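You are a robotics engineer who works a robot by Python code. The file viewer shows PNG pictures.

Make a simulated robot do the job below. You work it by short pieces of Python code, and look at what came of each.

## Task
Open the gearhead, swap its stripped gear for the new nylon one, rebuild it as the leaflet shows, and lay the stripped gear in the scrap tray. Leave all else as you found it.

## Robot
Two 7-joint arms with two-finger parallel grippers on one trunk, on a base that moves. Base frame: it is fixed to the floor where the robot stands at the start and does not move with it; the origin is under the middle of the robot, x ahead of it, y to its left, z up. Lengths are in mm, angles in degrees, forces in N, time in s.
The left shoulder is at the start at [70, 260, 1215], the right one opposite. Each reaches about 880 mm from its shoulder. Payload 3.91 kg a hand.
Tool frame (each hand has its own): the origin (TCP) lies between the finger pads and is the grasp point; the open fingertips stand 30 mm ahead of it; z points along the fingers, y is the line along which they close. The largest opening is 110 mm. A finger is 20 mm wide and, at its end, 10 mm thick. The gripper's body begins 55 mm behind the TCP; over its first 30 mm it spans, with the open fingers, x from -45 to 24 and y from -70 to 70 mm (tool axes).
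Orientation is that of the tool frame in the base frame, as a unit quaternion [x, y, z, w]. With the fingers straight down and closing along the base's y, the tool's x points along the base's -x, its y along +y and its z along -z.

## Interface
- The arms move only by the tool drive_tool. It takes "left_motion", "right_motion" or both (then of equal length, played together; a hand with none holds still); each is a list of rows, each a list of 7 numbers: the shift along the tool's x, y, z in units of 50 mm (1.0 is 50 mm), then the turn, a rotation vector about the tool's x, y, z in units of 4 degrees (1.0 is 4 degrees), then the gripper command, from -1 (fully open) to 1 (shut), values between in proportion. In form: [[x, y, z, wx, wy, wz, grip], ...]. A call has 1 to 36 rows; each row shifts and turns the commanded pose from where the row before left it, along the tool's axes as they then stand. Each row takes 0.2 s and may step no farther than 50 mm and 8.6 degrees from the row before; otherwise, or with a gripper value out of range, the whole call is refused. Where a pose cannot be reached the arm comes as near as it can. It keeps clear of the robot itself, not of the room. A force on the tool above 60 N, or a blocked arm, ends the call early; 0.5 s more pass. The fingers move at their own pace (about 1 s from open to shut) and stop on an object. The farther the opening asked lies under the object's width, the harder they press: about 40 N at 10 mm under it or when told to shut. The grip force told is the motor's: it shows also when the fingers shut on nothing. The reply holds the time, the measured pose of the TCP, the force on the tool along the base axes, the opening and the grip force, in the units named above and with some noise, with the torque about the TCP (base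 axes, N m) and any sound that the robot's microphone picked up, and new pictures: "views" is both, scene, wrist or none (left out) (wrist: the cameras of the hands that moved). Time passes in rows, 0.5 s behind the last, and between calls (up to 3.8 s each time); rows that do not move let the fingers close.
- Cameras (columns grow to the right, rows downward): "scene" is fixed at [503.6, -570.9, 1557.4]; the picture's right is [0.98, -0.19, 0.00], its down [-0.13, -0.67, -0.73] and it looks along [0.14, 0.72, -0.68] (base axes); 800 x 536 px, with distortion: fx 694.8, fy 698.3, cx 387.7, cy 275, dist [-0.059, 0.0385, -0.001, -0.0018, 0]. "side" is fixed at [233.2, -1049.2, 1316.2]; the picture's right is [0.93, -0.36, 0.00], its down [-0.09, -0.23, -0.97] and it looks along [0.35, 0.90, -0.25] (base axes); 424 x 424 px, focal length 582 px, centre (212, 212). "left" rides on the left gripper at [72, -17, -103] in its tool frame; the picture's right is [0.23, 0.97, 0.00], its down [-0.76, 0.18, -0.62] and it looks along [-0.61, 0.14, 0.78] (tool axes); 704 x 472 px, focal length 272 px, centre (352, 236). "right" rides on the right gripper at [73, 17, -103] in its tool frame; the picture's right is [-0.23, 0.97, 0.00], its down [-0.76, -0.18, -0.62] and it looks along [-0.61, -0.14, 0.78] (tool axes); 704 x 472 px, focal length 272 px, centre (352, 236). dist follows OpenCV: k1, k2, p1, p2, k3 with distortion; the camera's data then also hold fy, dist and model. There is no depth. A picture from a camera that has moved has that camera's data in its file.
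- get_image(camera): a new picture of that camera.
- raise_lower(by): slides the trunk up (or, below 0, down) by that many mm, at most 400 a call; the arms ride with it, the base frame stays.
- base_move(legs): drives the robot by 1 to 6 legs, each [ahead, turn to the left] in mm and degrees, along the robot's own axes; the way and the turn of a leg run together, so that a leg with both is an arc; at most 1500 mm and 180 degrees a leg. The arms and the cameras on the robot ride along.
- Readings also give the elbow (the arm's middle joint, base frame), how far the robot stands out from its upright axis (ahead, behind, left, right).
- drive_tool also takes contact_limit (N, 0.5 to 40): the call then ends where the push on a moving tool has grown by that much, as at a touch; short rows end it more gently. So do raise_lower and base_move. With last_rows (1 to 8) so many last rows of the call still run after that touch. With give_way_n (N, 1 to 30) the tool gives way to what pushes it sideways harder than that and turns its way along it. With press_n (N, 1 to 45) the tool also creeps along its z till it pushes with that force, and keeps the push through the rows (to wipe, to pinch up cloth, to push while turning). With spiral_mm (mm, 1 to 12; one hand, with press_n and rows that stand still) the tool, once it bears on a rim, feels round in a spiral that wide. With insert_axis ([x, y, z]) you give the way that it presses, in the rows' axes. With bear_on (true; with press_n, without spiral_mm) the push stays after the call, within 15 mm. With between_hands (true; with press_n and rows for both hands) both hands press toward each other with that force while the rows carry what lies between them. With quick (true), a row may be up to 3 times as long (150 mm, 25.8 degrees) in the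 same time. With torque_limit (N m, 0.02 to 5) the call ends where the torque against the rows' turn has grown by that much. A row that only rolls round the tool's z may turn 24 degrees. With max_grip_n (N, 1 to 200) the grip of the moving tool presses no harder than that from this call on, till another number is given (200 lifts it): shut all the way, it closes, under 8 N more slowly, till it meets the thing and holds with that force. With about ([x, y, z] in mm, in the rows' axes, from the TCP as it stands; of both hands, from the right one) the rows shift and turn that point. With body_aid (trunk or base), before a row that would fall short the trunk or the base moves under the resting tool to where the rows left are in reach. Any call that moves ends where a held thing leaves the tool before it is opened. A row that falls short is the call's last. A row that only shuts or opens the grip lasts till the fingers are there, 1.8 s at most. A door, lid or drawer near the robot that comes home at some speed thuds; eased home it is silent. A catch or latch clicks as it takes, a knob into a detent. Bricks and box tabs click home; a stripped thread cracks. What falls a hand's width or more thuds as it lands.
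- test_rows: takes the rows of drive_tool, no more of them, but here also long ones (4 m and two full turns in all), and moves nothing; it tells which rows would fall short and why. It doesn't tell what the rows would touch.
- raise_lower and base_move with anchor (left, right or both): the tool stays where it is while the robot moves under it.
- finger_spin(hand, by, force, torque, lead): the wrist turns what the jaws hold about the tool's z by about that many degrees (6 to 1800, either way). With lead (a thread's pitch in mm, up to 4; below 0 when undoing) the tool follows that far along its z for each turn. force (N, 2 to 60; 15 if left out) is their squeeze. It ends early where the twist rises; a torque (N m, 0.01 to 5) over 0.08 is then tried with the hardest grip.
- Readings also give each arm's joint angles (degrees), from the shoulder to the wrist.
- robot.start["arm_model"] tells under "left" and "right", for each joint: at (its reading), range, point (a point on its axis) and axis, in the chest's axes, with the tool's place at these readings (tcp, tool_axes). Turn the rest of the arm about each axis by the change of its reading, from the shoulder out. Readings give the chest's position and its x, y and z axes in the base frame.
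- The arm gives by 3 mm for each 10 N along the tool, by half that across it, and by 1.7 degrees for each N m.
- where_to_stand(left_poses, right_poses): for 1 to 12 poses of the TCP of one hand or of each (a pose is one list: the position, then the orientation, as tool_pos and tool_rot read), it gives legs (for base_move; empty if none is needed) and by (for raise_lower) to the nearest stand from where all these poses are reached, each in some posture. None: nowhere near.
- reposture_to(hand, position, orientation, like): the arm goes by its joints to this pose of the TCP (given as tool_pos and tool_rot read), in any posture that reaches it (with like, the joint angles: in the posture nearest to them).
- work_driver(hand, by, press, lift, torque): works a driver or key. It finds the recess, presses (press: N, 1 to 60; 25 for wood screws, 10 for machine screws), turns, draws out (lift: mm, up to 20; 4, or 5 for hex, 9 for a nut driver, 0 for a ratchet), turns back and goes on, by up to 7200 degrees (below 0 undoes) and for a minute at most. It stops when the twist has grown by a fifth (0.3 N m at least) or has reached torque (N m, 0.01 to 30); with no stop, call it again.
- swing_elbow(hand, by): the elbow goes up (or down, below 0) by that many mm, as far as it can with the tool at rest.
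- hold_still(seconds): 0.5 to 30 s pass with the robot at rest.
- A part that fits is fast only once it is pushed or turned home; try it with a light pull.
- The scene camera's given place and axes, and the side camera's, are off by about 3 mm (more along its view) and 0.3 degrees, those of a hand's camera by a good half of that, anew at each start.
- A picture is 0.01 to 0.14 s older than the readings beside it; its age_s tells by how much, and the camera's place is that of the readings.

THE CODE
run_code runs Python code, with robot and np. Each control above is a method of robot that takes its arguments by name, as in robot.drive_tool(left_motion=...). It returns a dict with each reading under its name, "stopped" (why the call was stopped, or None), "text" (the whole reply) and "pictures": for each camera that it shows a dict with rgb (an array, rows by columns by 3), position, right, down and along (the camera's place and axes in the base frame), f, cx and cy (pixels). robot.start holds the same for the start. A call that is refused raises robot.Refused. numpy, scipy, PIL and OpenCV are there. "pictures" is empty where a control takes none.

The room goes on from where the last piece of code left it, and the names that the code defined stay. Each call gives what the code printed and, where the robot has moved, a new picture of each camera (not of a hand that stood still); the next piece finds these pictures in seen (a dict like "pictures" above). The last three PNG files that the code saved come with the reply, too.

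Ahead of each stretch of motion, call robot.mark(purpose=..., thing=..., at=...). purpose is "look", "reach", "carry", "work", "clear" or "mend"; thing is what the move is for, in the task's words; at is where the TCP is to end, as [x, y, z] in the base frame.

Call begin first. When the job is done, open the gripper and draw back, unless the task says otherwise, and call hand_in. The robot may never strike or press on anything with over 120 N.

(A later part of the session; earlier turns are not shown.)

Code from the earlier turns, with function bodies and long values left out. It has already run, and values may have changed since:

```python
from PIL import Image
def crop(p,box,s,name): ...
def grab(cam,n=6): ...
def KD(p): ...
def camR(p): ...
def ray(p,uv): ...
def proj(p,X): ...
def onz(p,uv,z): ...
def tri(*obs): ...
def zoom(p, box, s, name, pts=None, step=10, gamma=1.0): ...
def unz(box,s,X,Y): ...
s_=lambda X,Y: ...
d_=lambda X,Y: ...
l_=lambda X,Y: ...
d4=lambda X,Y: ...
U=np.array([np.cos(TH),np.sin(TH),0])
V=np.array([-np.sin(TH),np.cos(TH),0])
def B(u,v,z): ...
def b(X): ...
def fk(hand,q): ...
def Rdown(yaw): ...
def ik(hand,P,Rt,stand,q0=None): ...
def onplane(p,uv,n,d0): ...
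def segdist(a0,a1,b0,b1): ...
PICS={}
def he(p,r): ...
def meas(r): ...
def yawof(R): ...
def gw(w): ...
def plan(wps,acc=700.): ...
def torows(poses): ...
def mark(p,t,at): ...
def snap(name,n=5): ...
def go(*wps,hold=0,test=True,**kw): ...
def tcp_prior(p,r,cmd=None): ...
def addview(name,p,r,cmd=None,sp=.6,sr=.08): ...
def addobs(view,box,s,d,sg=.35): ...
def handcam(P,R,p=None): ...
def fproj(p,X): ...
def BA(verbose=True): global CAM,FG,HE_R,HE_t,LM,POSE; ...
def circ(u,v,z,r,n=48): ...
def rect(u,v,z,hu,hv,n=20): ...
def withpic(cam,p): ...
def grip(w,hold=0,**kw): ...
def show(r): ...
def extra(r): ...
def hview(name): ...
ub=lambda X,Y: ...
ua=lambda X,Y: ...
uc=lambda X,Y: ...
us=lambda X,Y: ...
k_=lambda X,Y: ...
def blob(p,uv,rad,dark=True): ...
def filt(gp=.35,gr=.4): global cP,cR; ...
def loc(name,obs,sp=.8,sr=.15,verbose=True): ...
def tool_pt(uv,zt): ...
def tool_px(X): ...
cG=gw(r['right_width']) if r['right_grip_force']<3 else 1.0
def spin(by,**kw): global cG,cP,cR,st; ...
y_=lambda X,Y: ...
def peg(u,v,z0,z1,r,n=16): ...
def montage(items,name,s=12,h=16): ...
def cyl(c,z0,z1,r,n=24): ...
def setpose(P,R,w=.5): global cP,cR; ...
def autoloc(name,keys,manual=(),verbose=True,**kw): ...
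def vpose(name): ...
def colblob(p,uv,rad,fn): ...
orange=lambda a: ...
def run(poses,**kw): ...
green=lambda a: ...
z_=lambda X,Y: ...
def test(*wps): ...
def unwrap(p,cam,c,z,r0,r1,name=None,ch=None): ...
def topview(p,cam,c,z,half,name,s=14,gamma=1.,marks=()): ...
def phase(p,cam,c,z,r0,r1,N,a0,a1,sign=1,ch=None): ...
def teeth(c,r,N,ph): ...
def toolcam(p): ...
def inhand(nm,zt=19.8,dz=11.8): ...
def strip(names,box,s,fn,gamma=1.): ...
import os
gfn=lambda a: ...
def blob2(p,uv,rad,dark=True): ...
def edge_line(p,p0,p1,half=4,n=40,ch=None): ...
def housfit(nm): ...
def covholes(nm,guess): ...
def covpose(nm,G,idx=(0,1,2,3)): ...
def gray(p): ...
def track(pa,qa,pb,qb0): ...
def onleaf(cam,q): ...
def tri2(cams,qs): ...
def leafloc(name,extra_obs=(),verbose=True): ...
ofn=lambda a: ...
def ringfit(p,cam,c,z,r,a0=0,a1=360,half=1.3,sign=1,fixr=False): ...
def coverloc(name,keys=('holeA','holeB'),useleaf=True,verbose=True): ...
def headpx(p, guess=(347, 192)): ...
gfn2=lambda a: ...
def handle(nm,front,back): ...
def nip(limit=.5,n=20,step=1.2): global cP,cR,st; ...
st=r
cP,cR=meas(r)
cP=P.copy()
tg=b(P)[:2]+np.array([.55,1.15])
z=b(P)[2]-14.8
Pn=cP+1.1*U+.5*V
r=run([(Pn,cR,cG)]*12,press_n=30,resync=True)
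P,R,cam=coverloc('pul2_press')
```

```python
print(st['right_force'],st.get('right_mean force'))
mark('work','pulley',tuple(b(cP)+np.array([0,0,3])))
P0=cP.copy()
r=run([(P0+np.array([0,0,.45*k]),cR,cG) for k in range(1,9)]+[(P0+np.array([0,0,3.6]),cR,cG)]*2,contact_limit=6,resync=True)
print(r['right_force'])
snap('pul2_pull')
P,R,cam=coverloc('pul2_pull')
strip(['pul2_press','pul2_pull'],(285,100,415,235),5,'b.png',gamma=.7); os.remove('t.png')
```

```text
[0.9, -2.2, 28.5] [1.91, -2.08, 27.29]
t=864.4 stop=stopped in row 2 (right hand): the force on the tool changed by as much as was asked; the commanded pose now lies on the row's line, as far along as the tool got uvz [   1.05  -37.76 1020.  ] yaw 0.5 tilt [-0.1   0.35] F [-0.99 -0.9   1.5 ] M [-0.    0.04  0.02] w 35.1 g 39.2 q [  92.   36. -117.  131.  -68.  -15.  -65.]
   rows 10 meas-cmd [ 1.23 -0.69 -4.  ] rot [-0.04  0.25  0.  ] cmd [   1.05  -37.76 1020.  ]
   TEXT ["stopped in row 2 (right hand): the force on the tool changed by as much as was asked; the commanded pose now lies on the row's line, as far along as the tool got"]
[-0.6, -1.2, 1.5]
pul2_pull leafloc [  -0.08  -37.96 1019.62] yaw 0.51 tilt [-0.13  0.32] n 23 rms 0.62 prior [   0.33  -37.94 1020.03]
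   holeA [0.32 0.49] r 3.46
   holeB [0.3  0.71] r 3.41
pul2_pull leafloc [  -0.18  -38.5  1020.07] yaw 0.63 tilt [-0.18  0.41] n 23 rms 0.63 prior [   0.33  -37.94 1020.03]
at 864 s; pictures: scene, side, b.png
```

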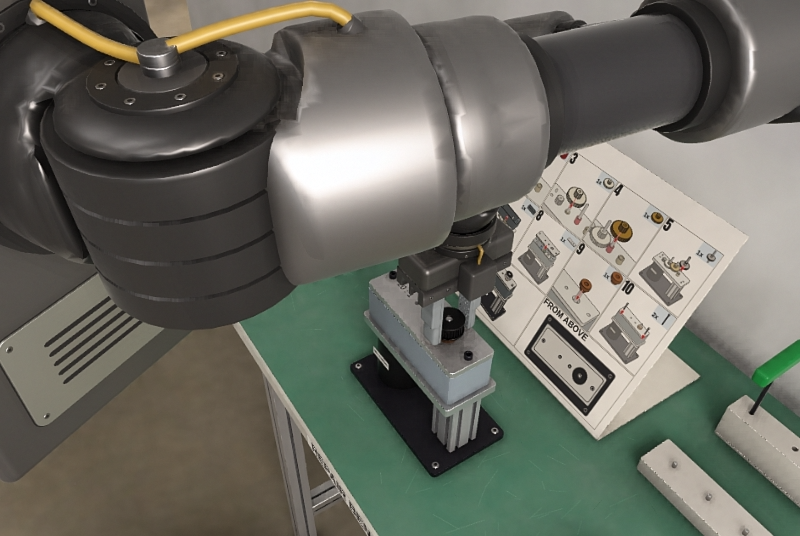

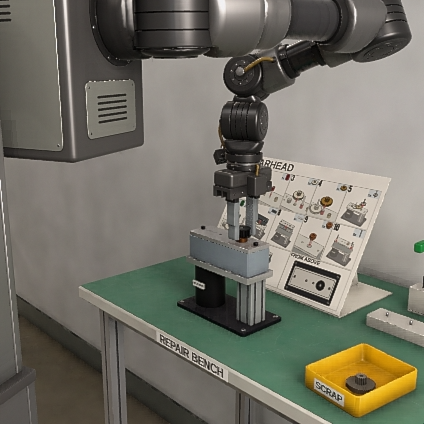

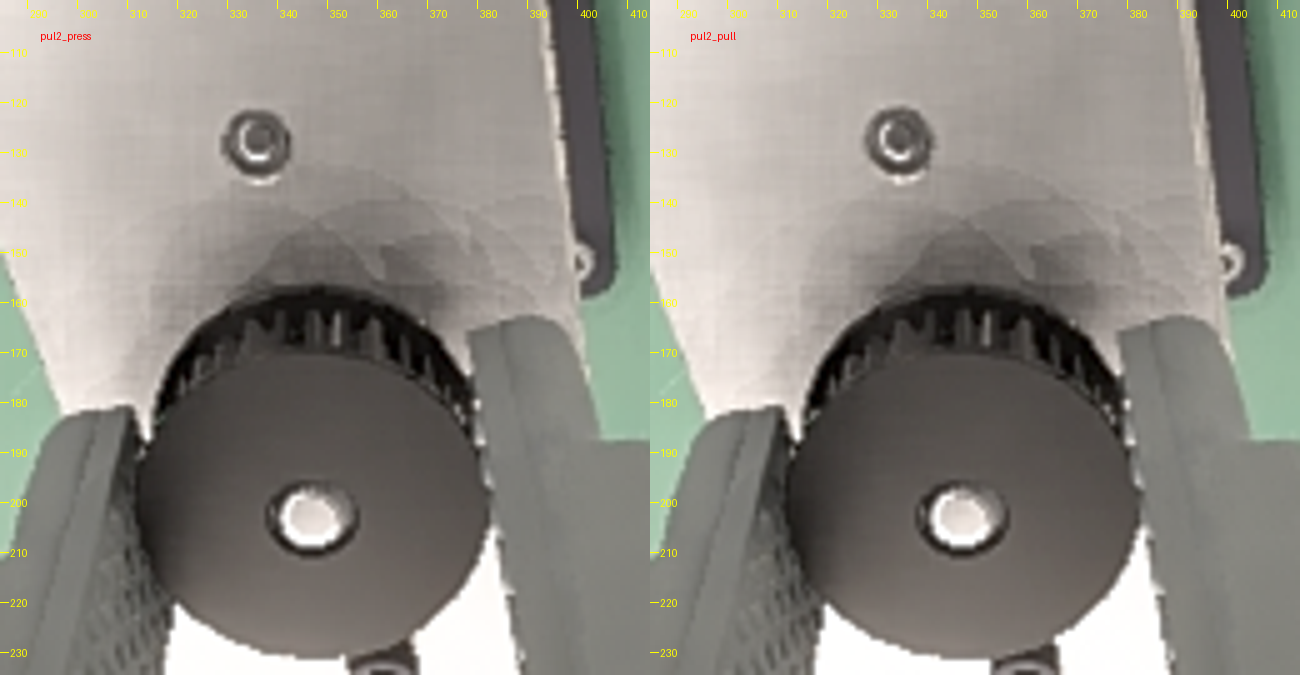

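```python
mark('work','pulley',tuple(b(cP)+np.array([0,0,3])))
P0=cP.copy()
r=run([(P0+np.array([0,0,.5*k]),cR,cG) for k in range(1,9)]+[(P0+np.array([0,0,4.0]),cR,cG)]*2,contact_limit=7,resync=True)
print(r['right_force'])
snap('pul2_pull')
P,R,cam=coverloc('pul2_pull')
strip(['pul2_press','pul2_pull'],(285,100,415,235),5,'b.png',gamma=.7); os.remove('t.png')
```

```text
t=866.5 stop=None uvz [  -0.36  -39.46 1023.4 ] yaw 0.6 tilt [0.12 0.64] F [-0.2   1.68 -2.12] M [0.12 0.03 0.01] w 35.1 g 39.4 q [  93.   36. -117.  131.  -68.  -15.  -65.]
   rows 10 meas-cmd [-1.42 -1.7  -0.6 ] rot [ 0.29 -0.22  0.09] cmd [  -0.36  -39.46 1023.4 ]
[0.1, 2.3, -3.1]
pul2_pull leafloc [  -0.57  -38.91 1022.58] yaw 0.56 tilt [0.08 0.63] n 23 rms 0.62 prior [  -0.33  -39.35 1023.22]
   holeA [0.3  0.12] r 3.47
   holeB [0.27 0.09] r 3.36
pul2_pull leafloc [  -0.82  -39.   1022.64] yaw 0.60 tilt [0.12 0.64] n 23 rms 0.62 prior [  -0.33  -39.35 1023.22]
at 867 s; pictures: scene, side, b.png
```

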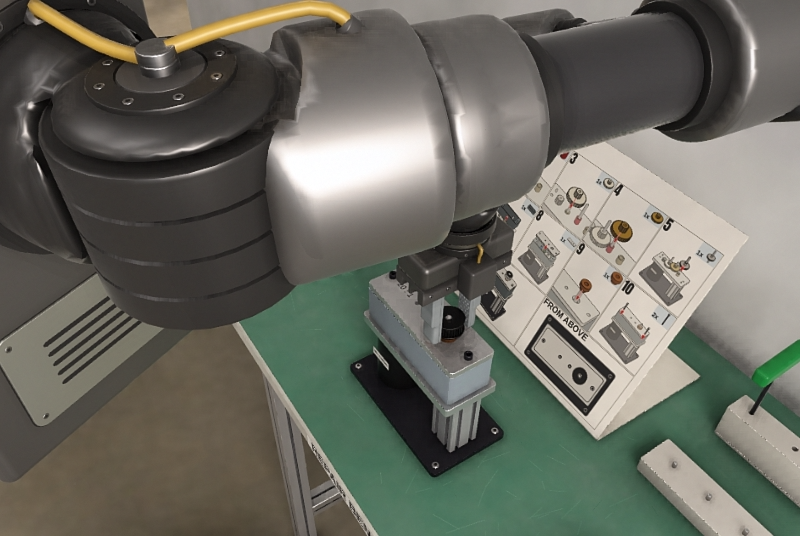

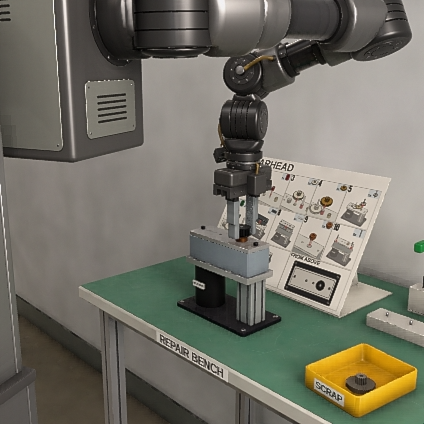

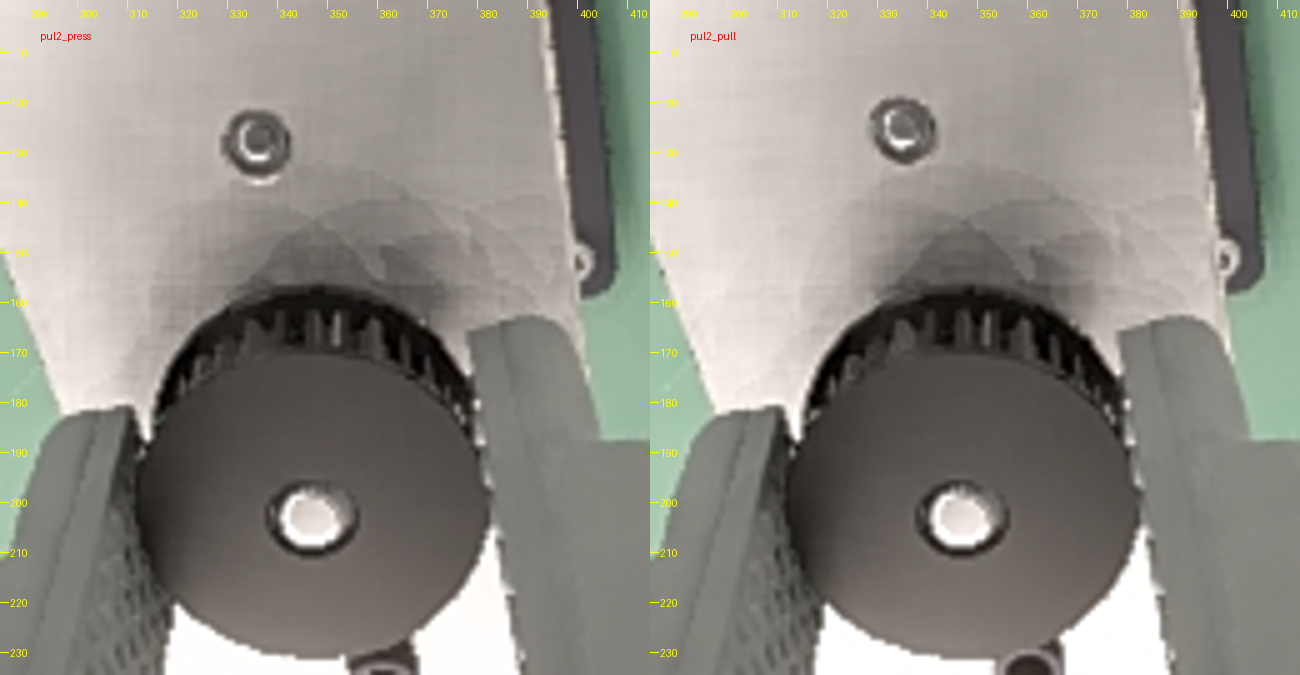

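```python
cP=P.copy(); p=b(cP)
mark('work','pulley',(-.7,-38.5,1019.5))
r=go(dict(p=(-.7,-38.5,1018.6),yaw=yawof(cR),v=6),hold=1,contact_limit=5)
snap('pul2_down')
P,R,cam=coverloc('pul2_down')
strip(['pul2_press','pul2_down'],(285,100,415,235),5,'b.png',gamma=.7); os.remove('t.png')
```

```text
t=867.8 stop=None uvz [  -0.61  -38.19 1019.6 ] yaw 0.2 tilt [-0.22  0.12] F [0.99 1.98 0.1 ] M [ 0.19 -0.03  0.  ] w 35.1 g 39.9 q [  92.   36. -117.  131.  -69.  -15.  -64.]
   rows 5 meas-cmd [0.09 0.31 1.  ] rot [ 0.12  0.22 -0.35] cmd [  -0.7  -38.5 1018.6]
pul2_down leafloc [  -0.31  -37.98 1019.72] yaw 0.29 tilt [-0.12  0.11] n 23 rms 0.66 prior [  -0.73  -38.47 1019.6 ]
   holeA [0.7  0.27] r 3.55
   holeB [0.63 0.39] r 3.37
pul2_down leafloc [  -0.84  -38.24 1020.17] yaw 0.38 tilt [-0.08  0.16] n 24 rms 0.71 prior [  -0.73  -38.47 1019.6 ]
at 868 s; pictures: scene, side, b.png
```

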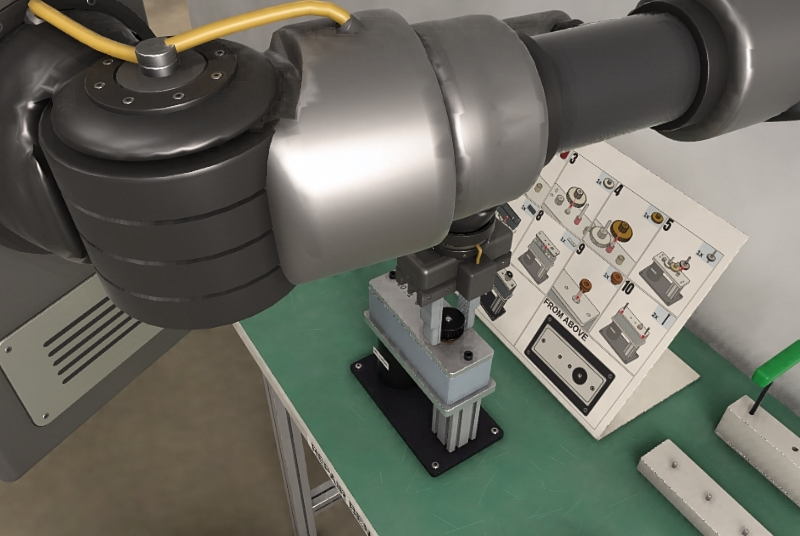

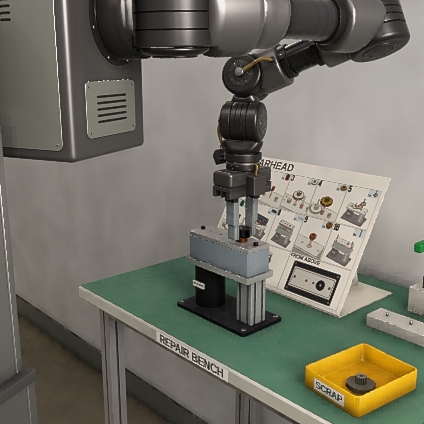

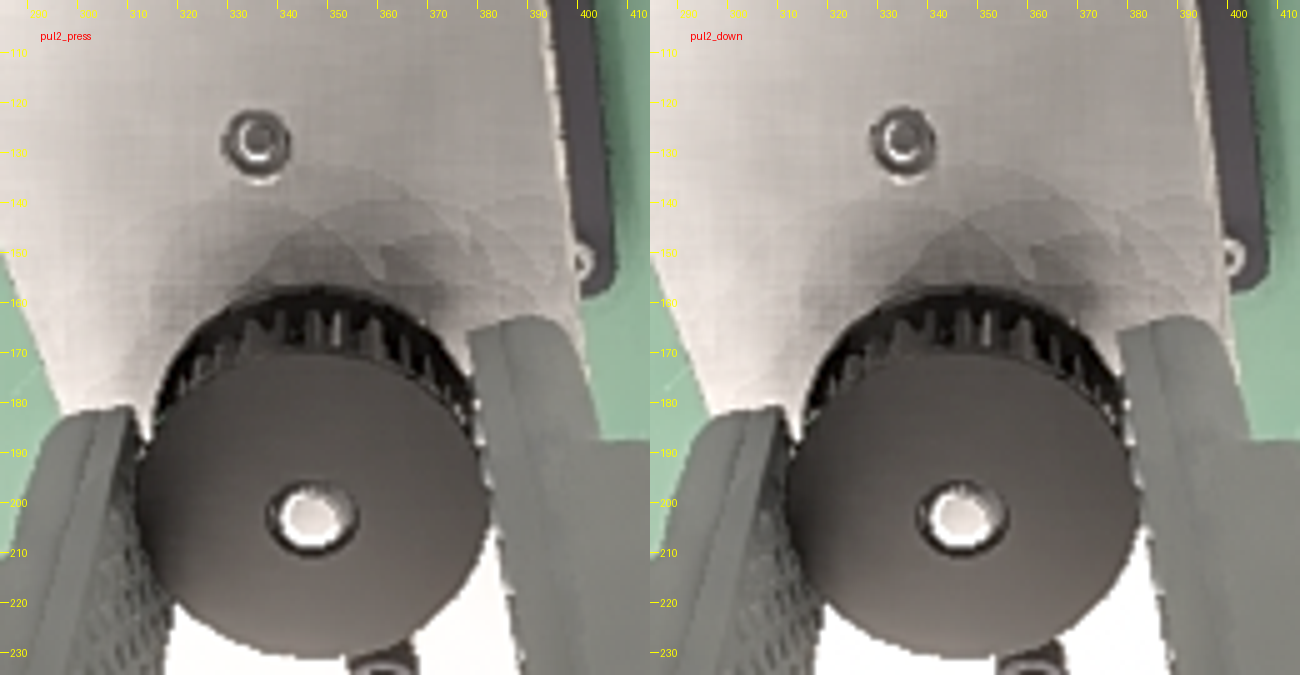

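```python
p=b(cP)
mark('clear','pulley',(0,-38,1170))
r=grip(52)
snap('pul2_rel')
wps=[dict(p=(p[0],p[1],1055),w=52,r=10,v=150),dict(p=(0,-38,1170),w=110)]
test(*wps)
r=go(*wps,hold=1)
snap('final')
P,R,cam=coverloc('pul2_rel')
print(ringfit(PICS['pul2_rel'][0],cam,(-.7,-38),1007,17.6,a0=200,a1=340,half=1.2))
strip(['pulley_open','pul2_rel'],(285,100,415,245),5,'c.png',gamma=.7); os.remove('t.png')
sc=grab('scene',10); sd=grab('side',10); s0=robot.start['pictures']
def pair(p0,p1,box,s,fn):
    zoom(p0,box,s,'t.png'); a=np.array(Image.open('t.png')); zoom(p1,box,s,'t.png'); c=np.array(Image.open('t.png')); os.remove('t.png'); Image.fromarray(np.hstack([a,c])).save(fn)
pair(s0['scene'],sc,(355,255,505,425),4.5,'a.png'); pair(s0['side'],sd,(183,212,278,288),7,'b.png')
```

```text
t=868.5 stop=None uvz [  -0.66  -39.13 1018.8 ] yaw 0.2 tilt [ 0.14 -0.6 ] F [0.32 0.72 0.29] M [-0.01  0.03  0.01] w 51.8 g 0.1 q [  92.   35. -117.  131.  -69.  -15.  -64.]
   rows 1 meas-cmd [ 0.04 -0.63  0.2 ] rot [-0.6  -0.14 -0.35] cmd [  -0.7  -38.5 1018.6]
7 every row is in reach
t=870.5 stop=None uvz [   0.84  -36.93 1170.1 ] yaw 0.2 tilt [ 0.23 -0.54] F [0.74 0.25 0.1 ] M [ 0.01  0.01 -0.02] w 110.0 g 0.0 q [ 117.   36. -113.  140.  -70.   10.  -56.]
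   rows 8 meas-cmd [0.84 1.07 0.1 ] rot [-0.54 -0.23 -0.35] cmd [   0.  -38. 1170.]
pul2_rel leafloc [  -0.97  -38.69 1019.07] yaw 0.29 tilt [ 0.12 -0.61] n 23 rms 0.67 prior [  -1.05  -39.26 1018.98]
   holeA [0.65 0.18] r 3.45
   holeB [0.53 0.56] r 3.35
pul2_rel leafloc [  -1.33  -38.89 1019.94] yaw 0.36 tilt [ 0.06 -0.54] n 22 rms 0.65 prior [  -1.05  -39.26 1018.98]
(array([347.94, 203.84]), array([ -0.97, -38.13]), np.float64(17.510332998755146))
at 870 s; pictures: scene, right, side, c.png, a.png, b.png
```

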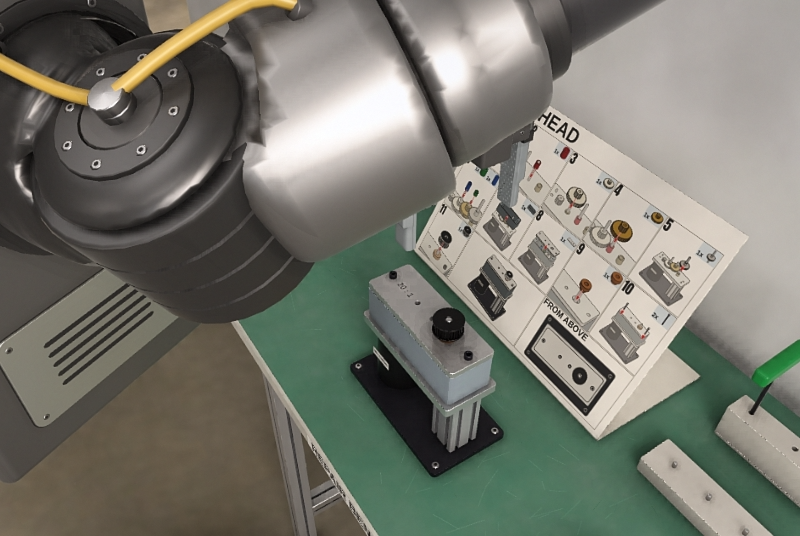

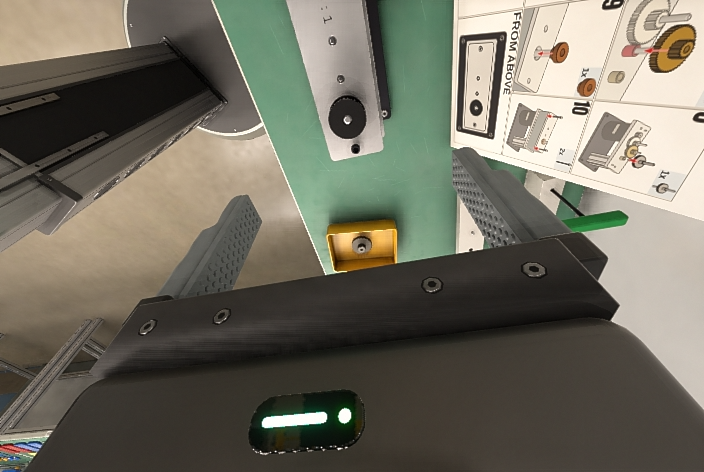

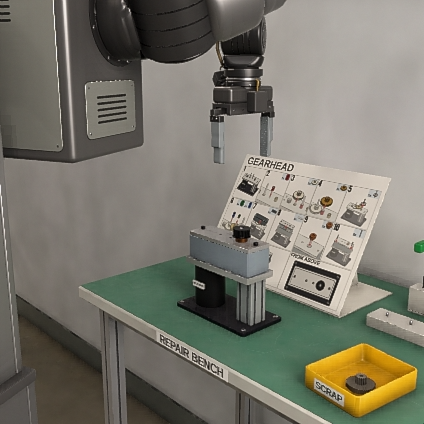

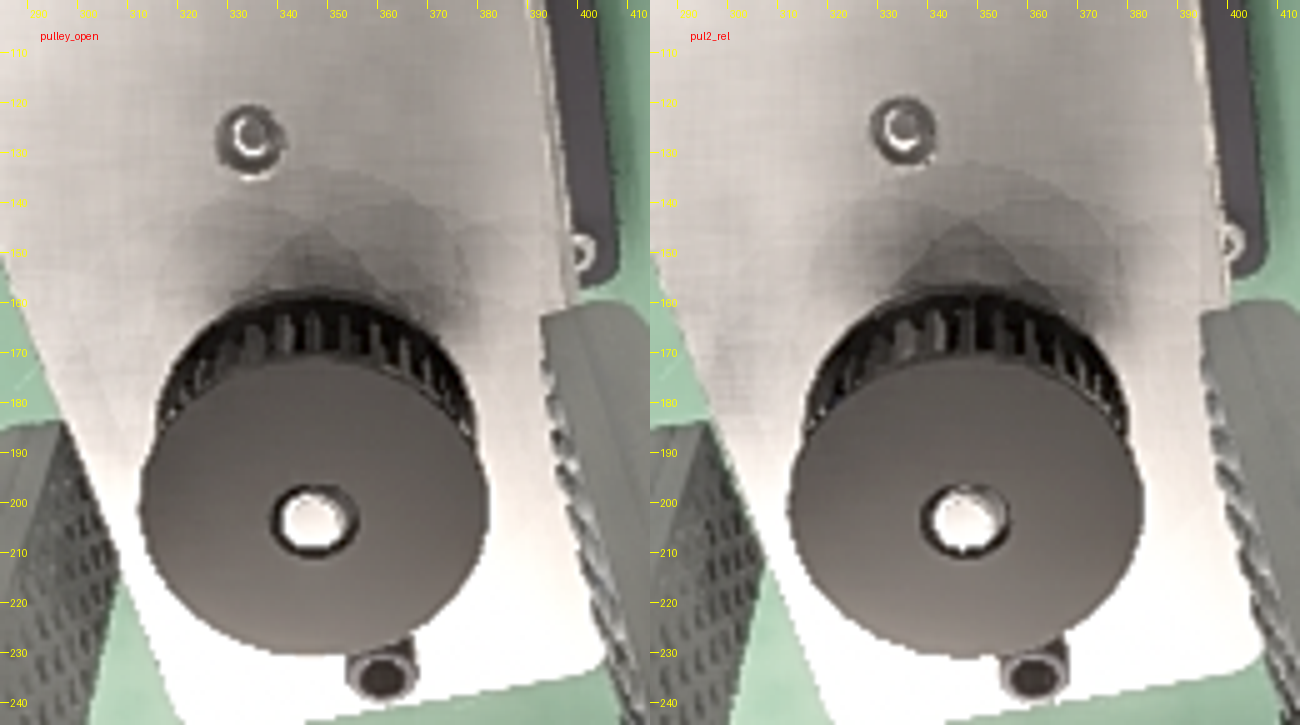

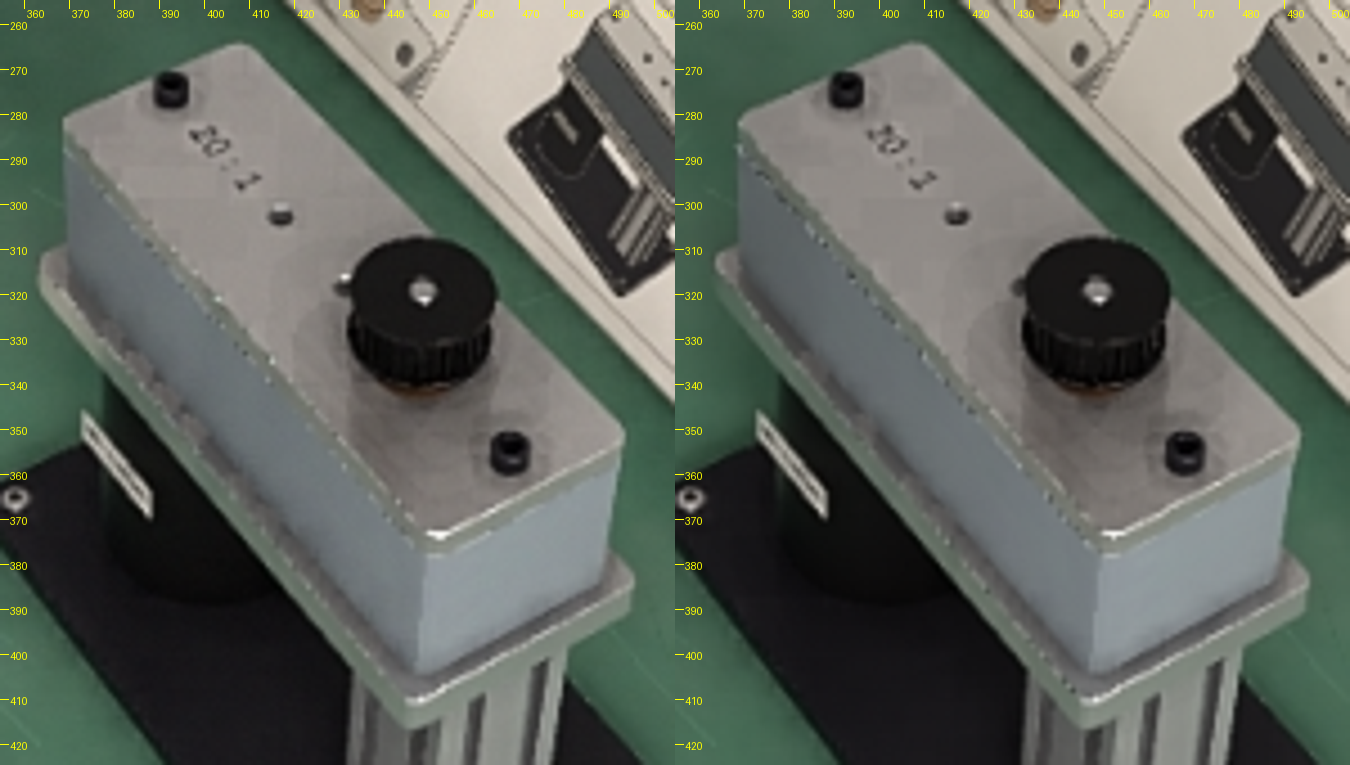

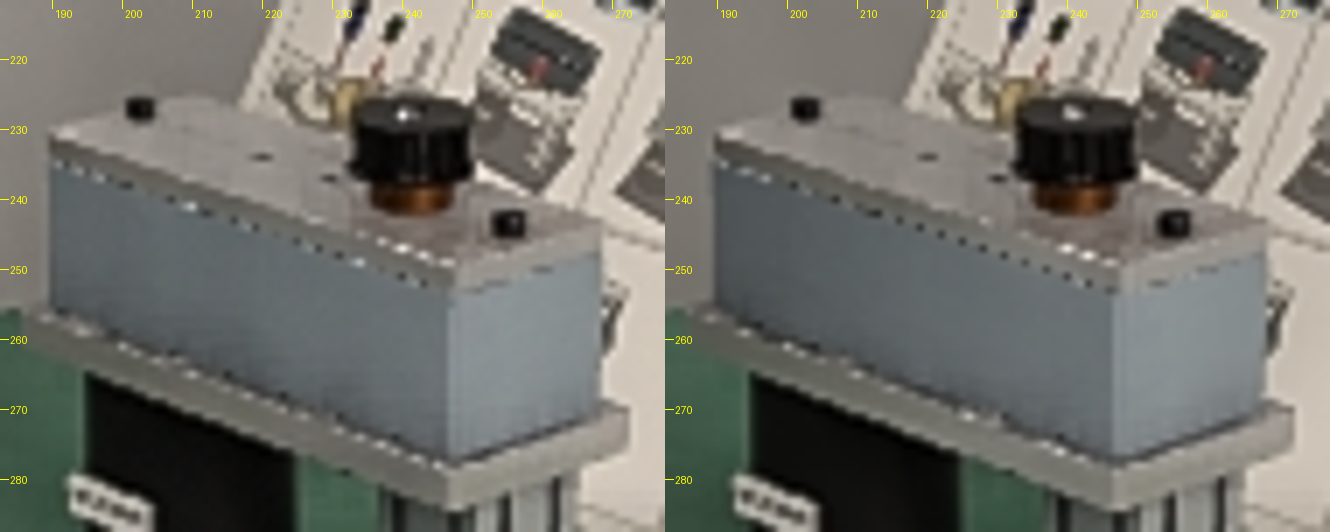

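```python
Image.fromarray(np.vstack([s0['scene']['rgb'],sc['rgb']])).save('a.png')
pair(s0['side'],sd,(70,140,424,424),2,'b.png')
zoom(PICS['final'][0],(310,200,420,285),8,'c.png')
```

```text
at 870 s; pictures: a.png, b.png, c.png
```

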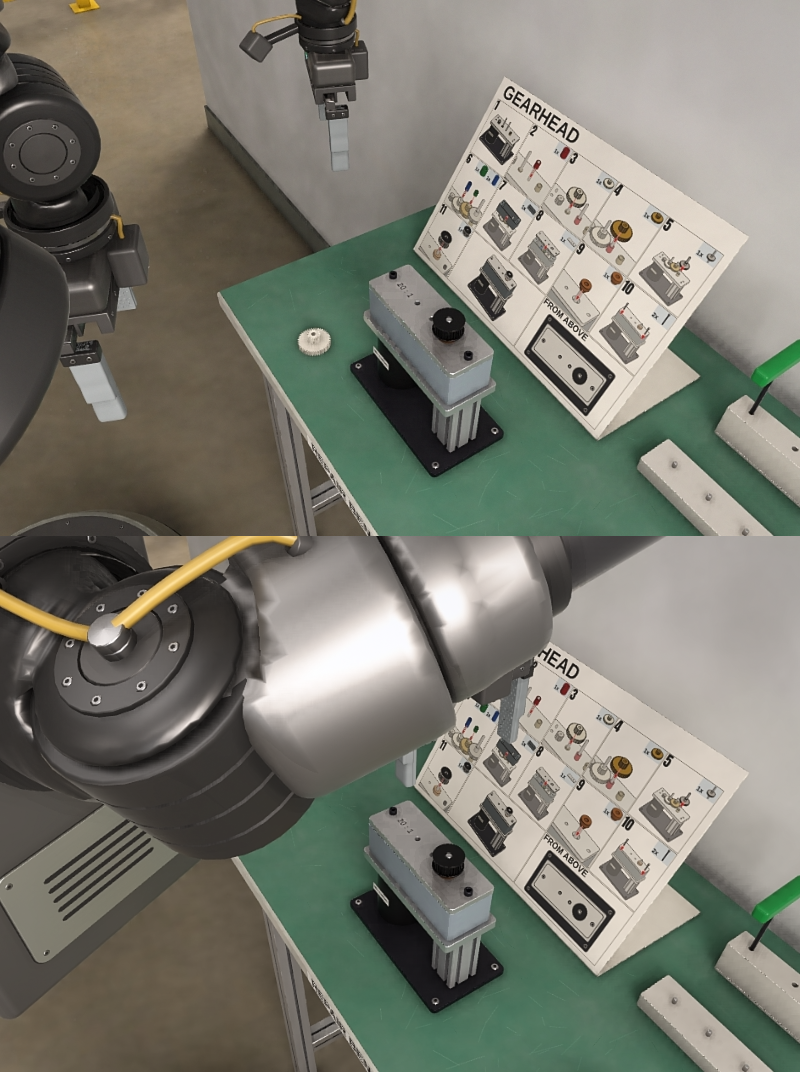

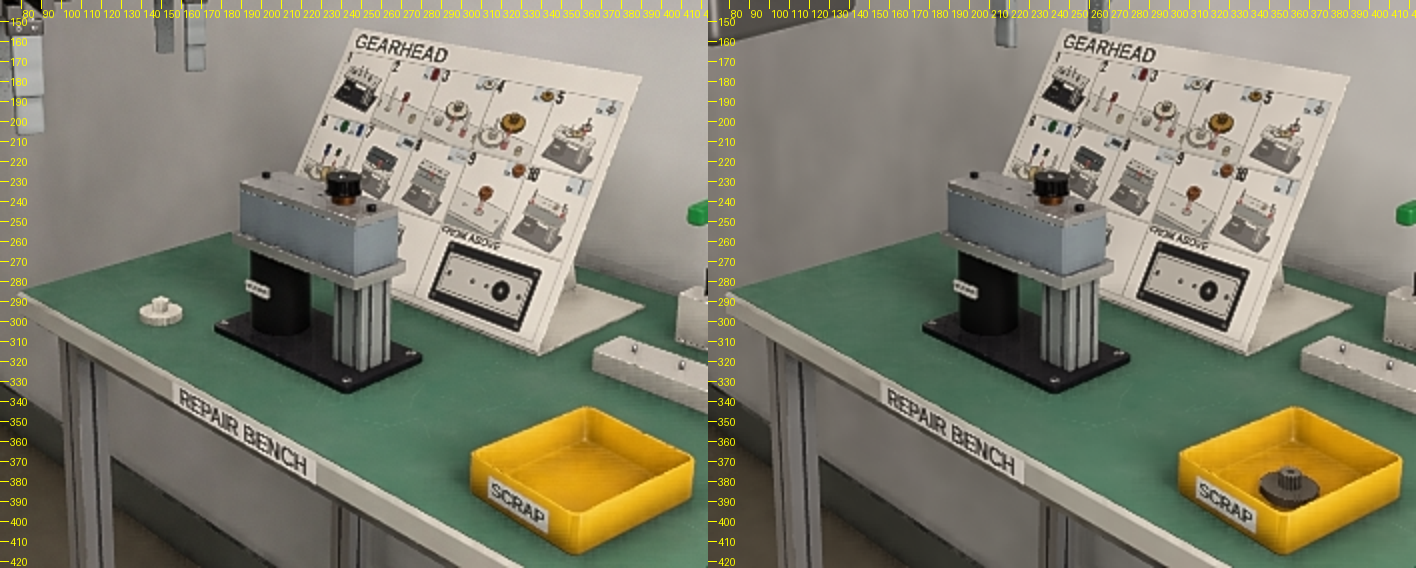

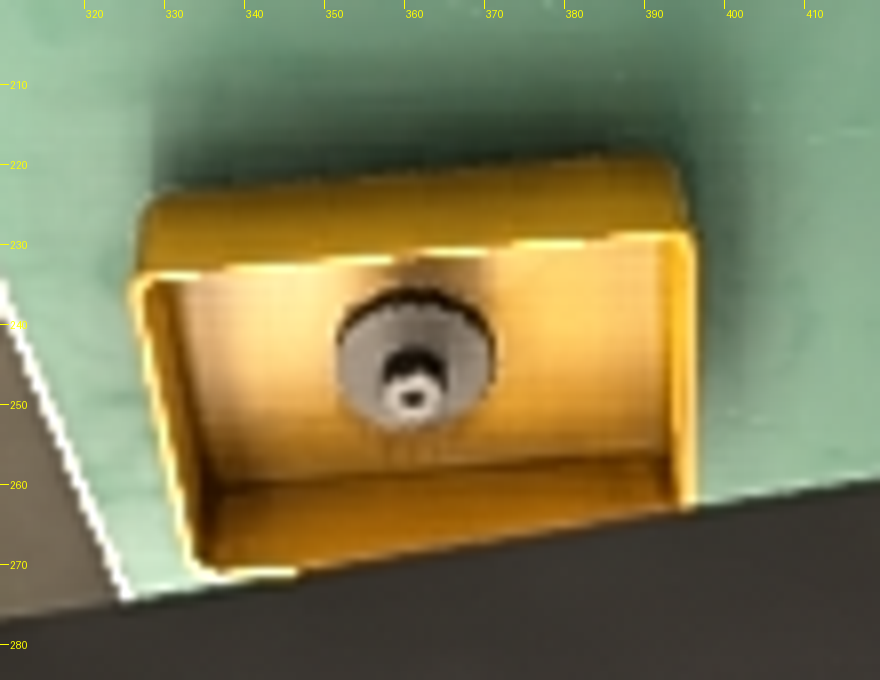

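Request:
hand_in()

```text
Handed in.
```

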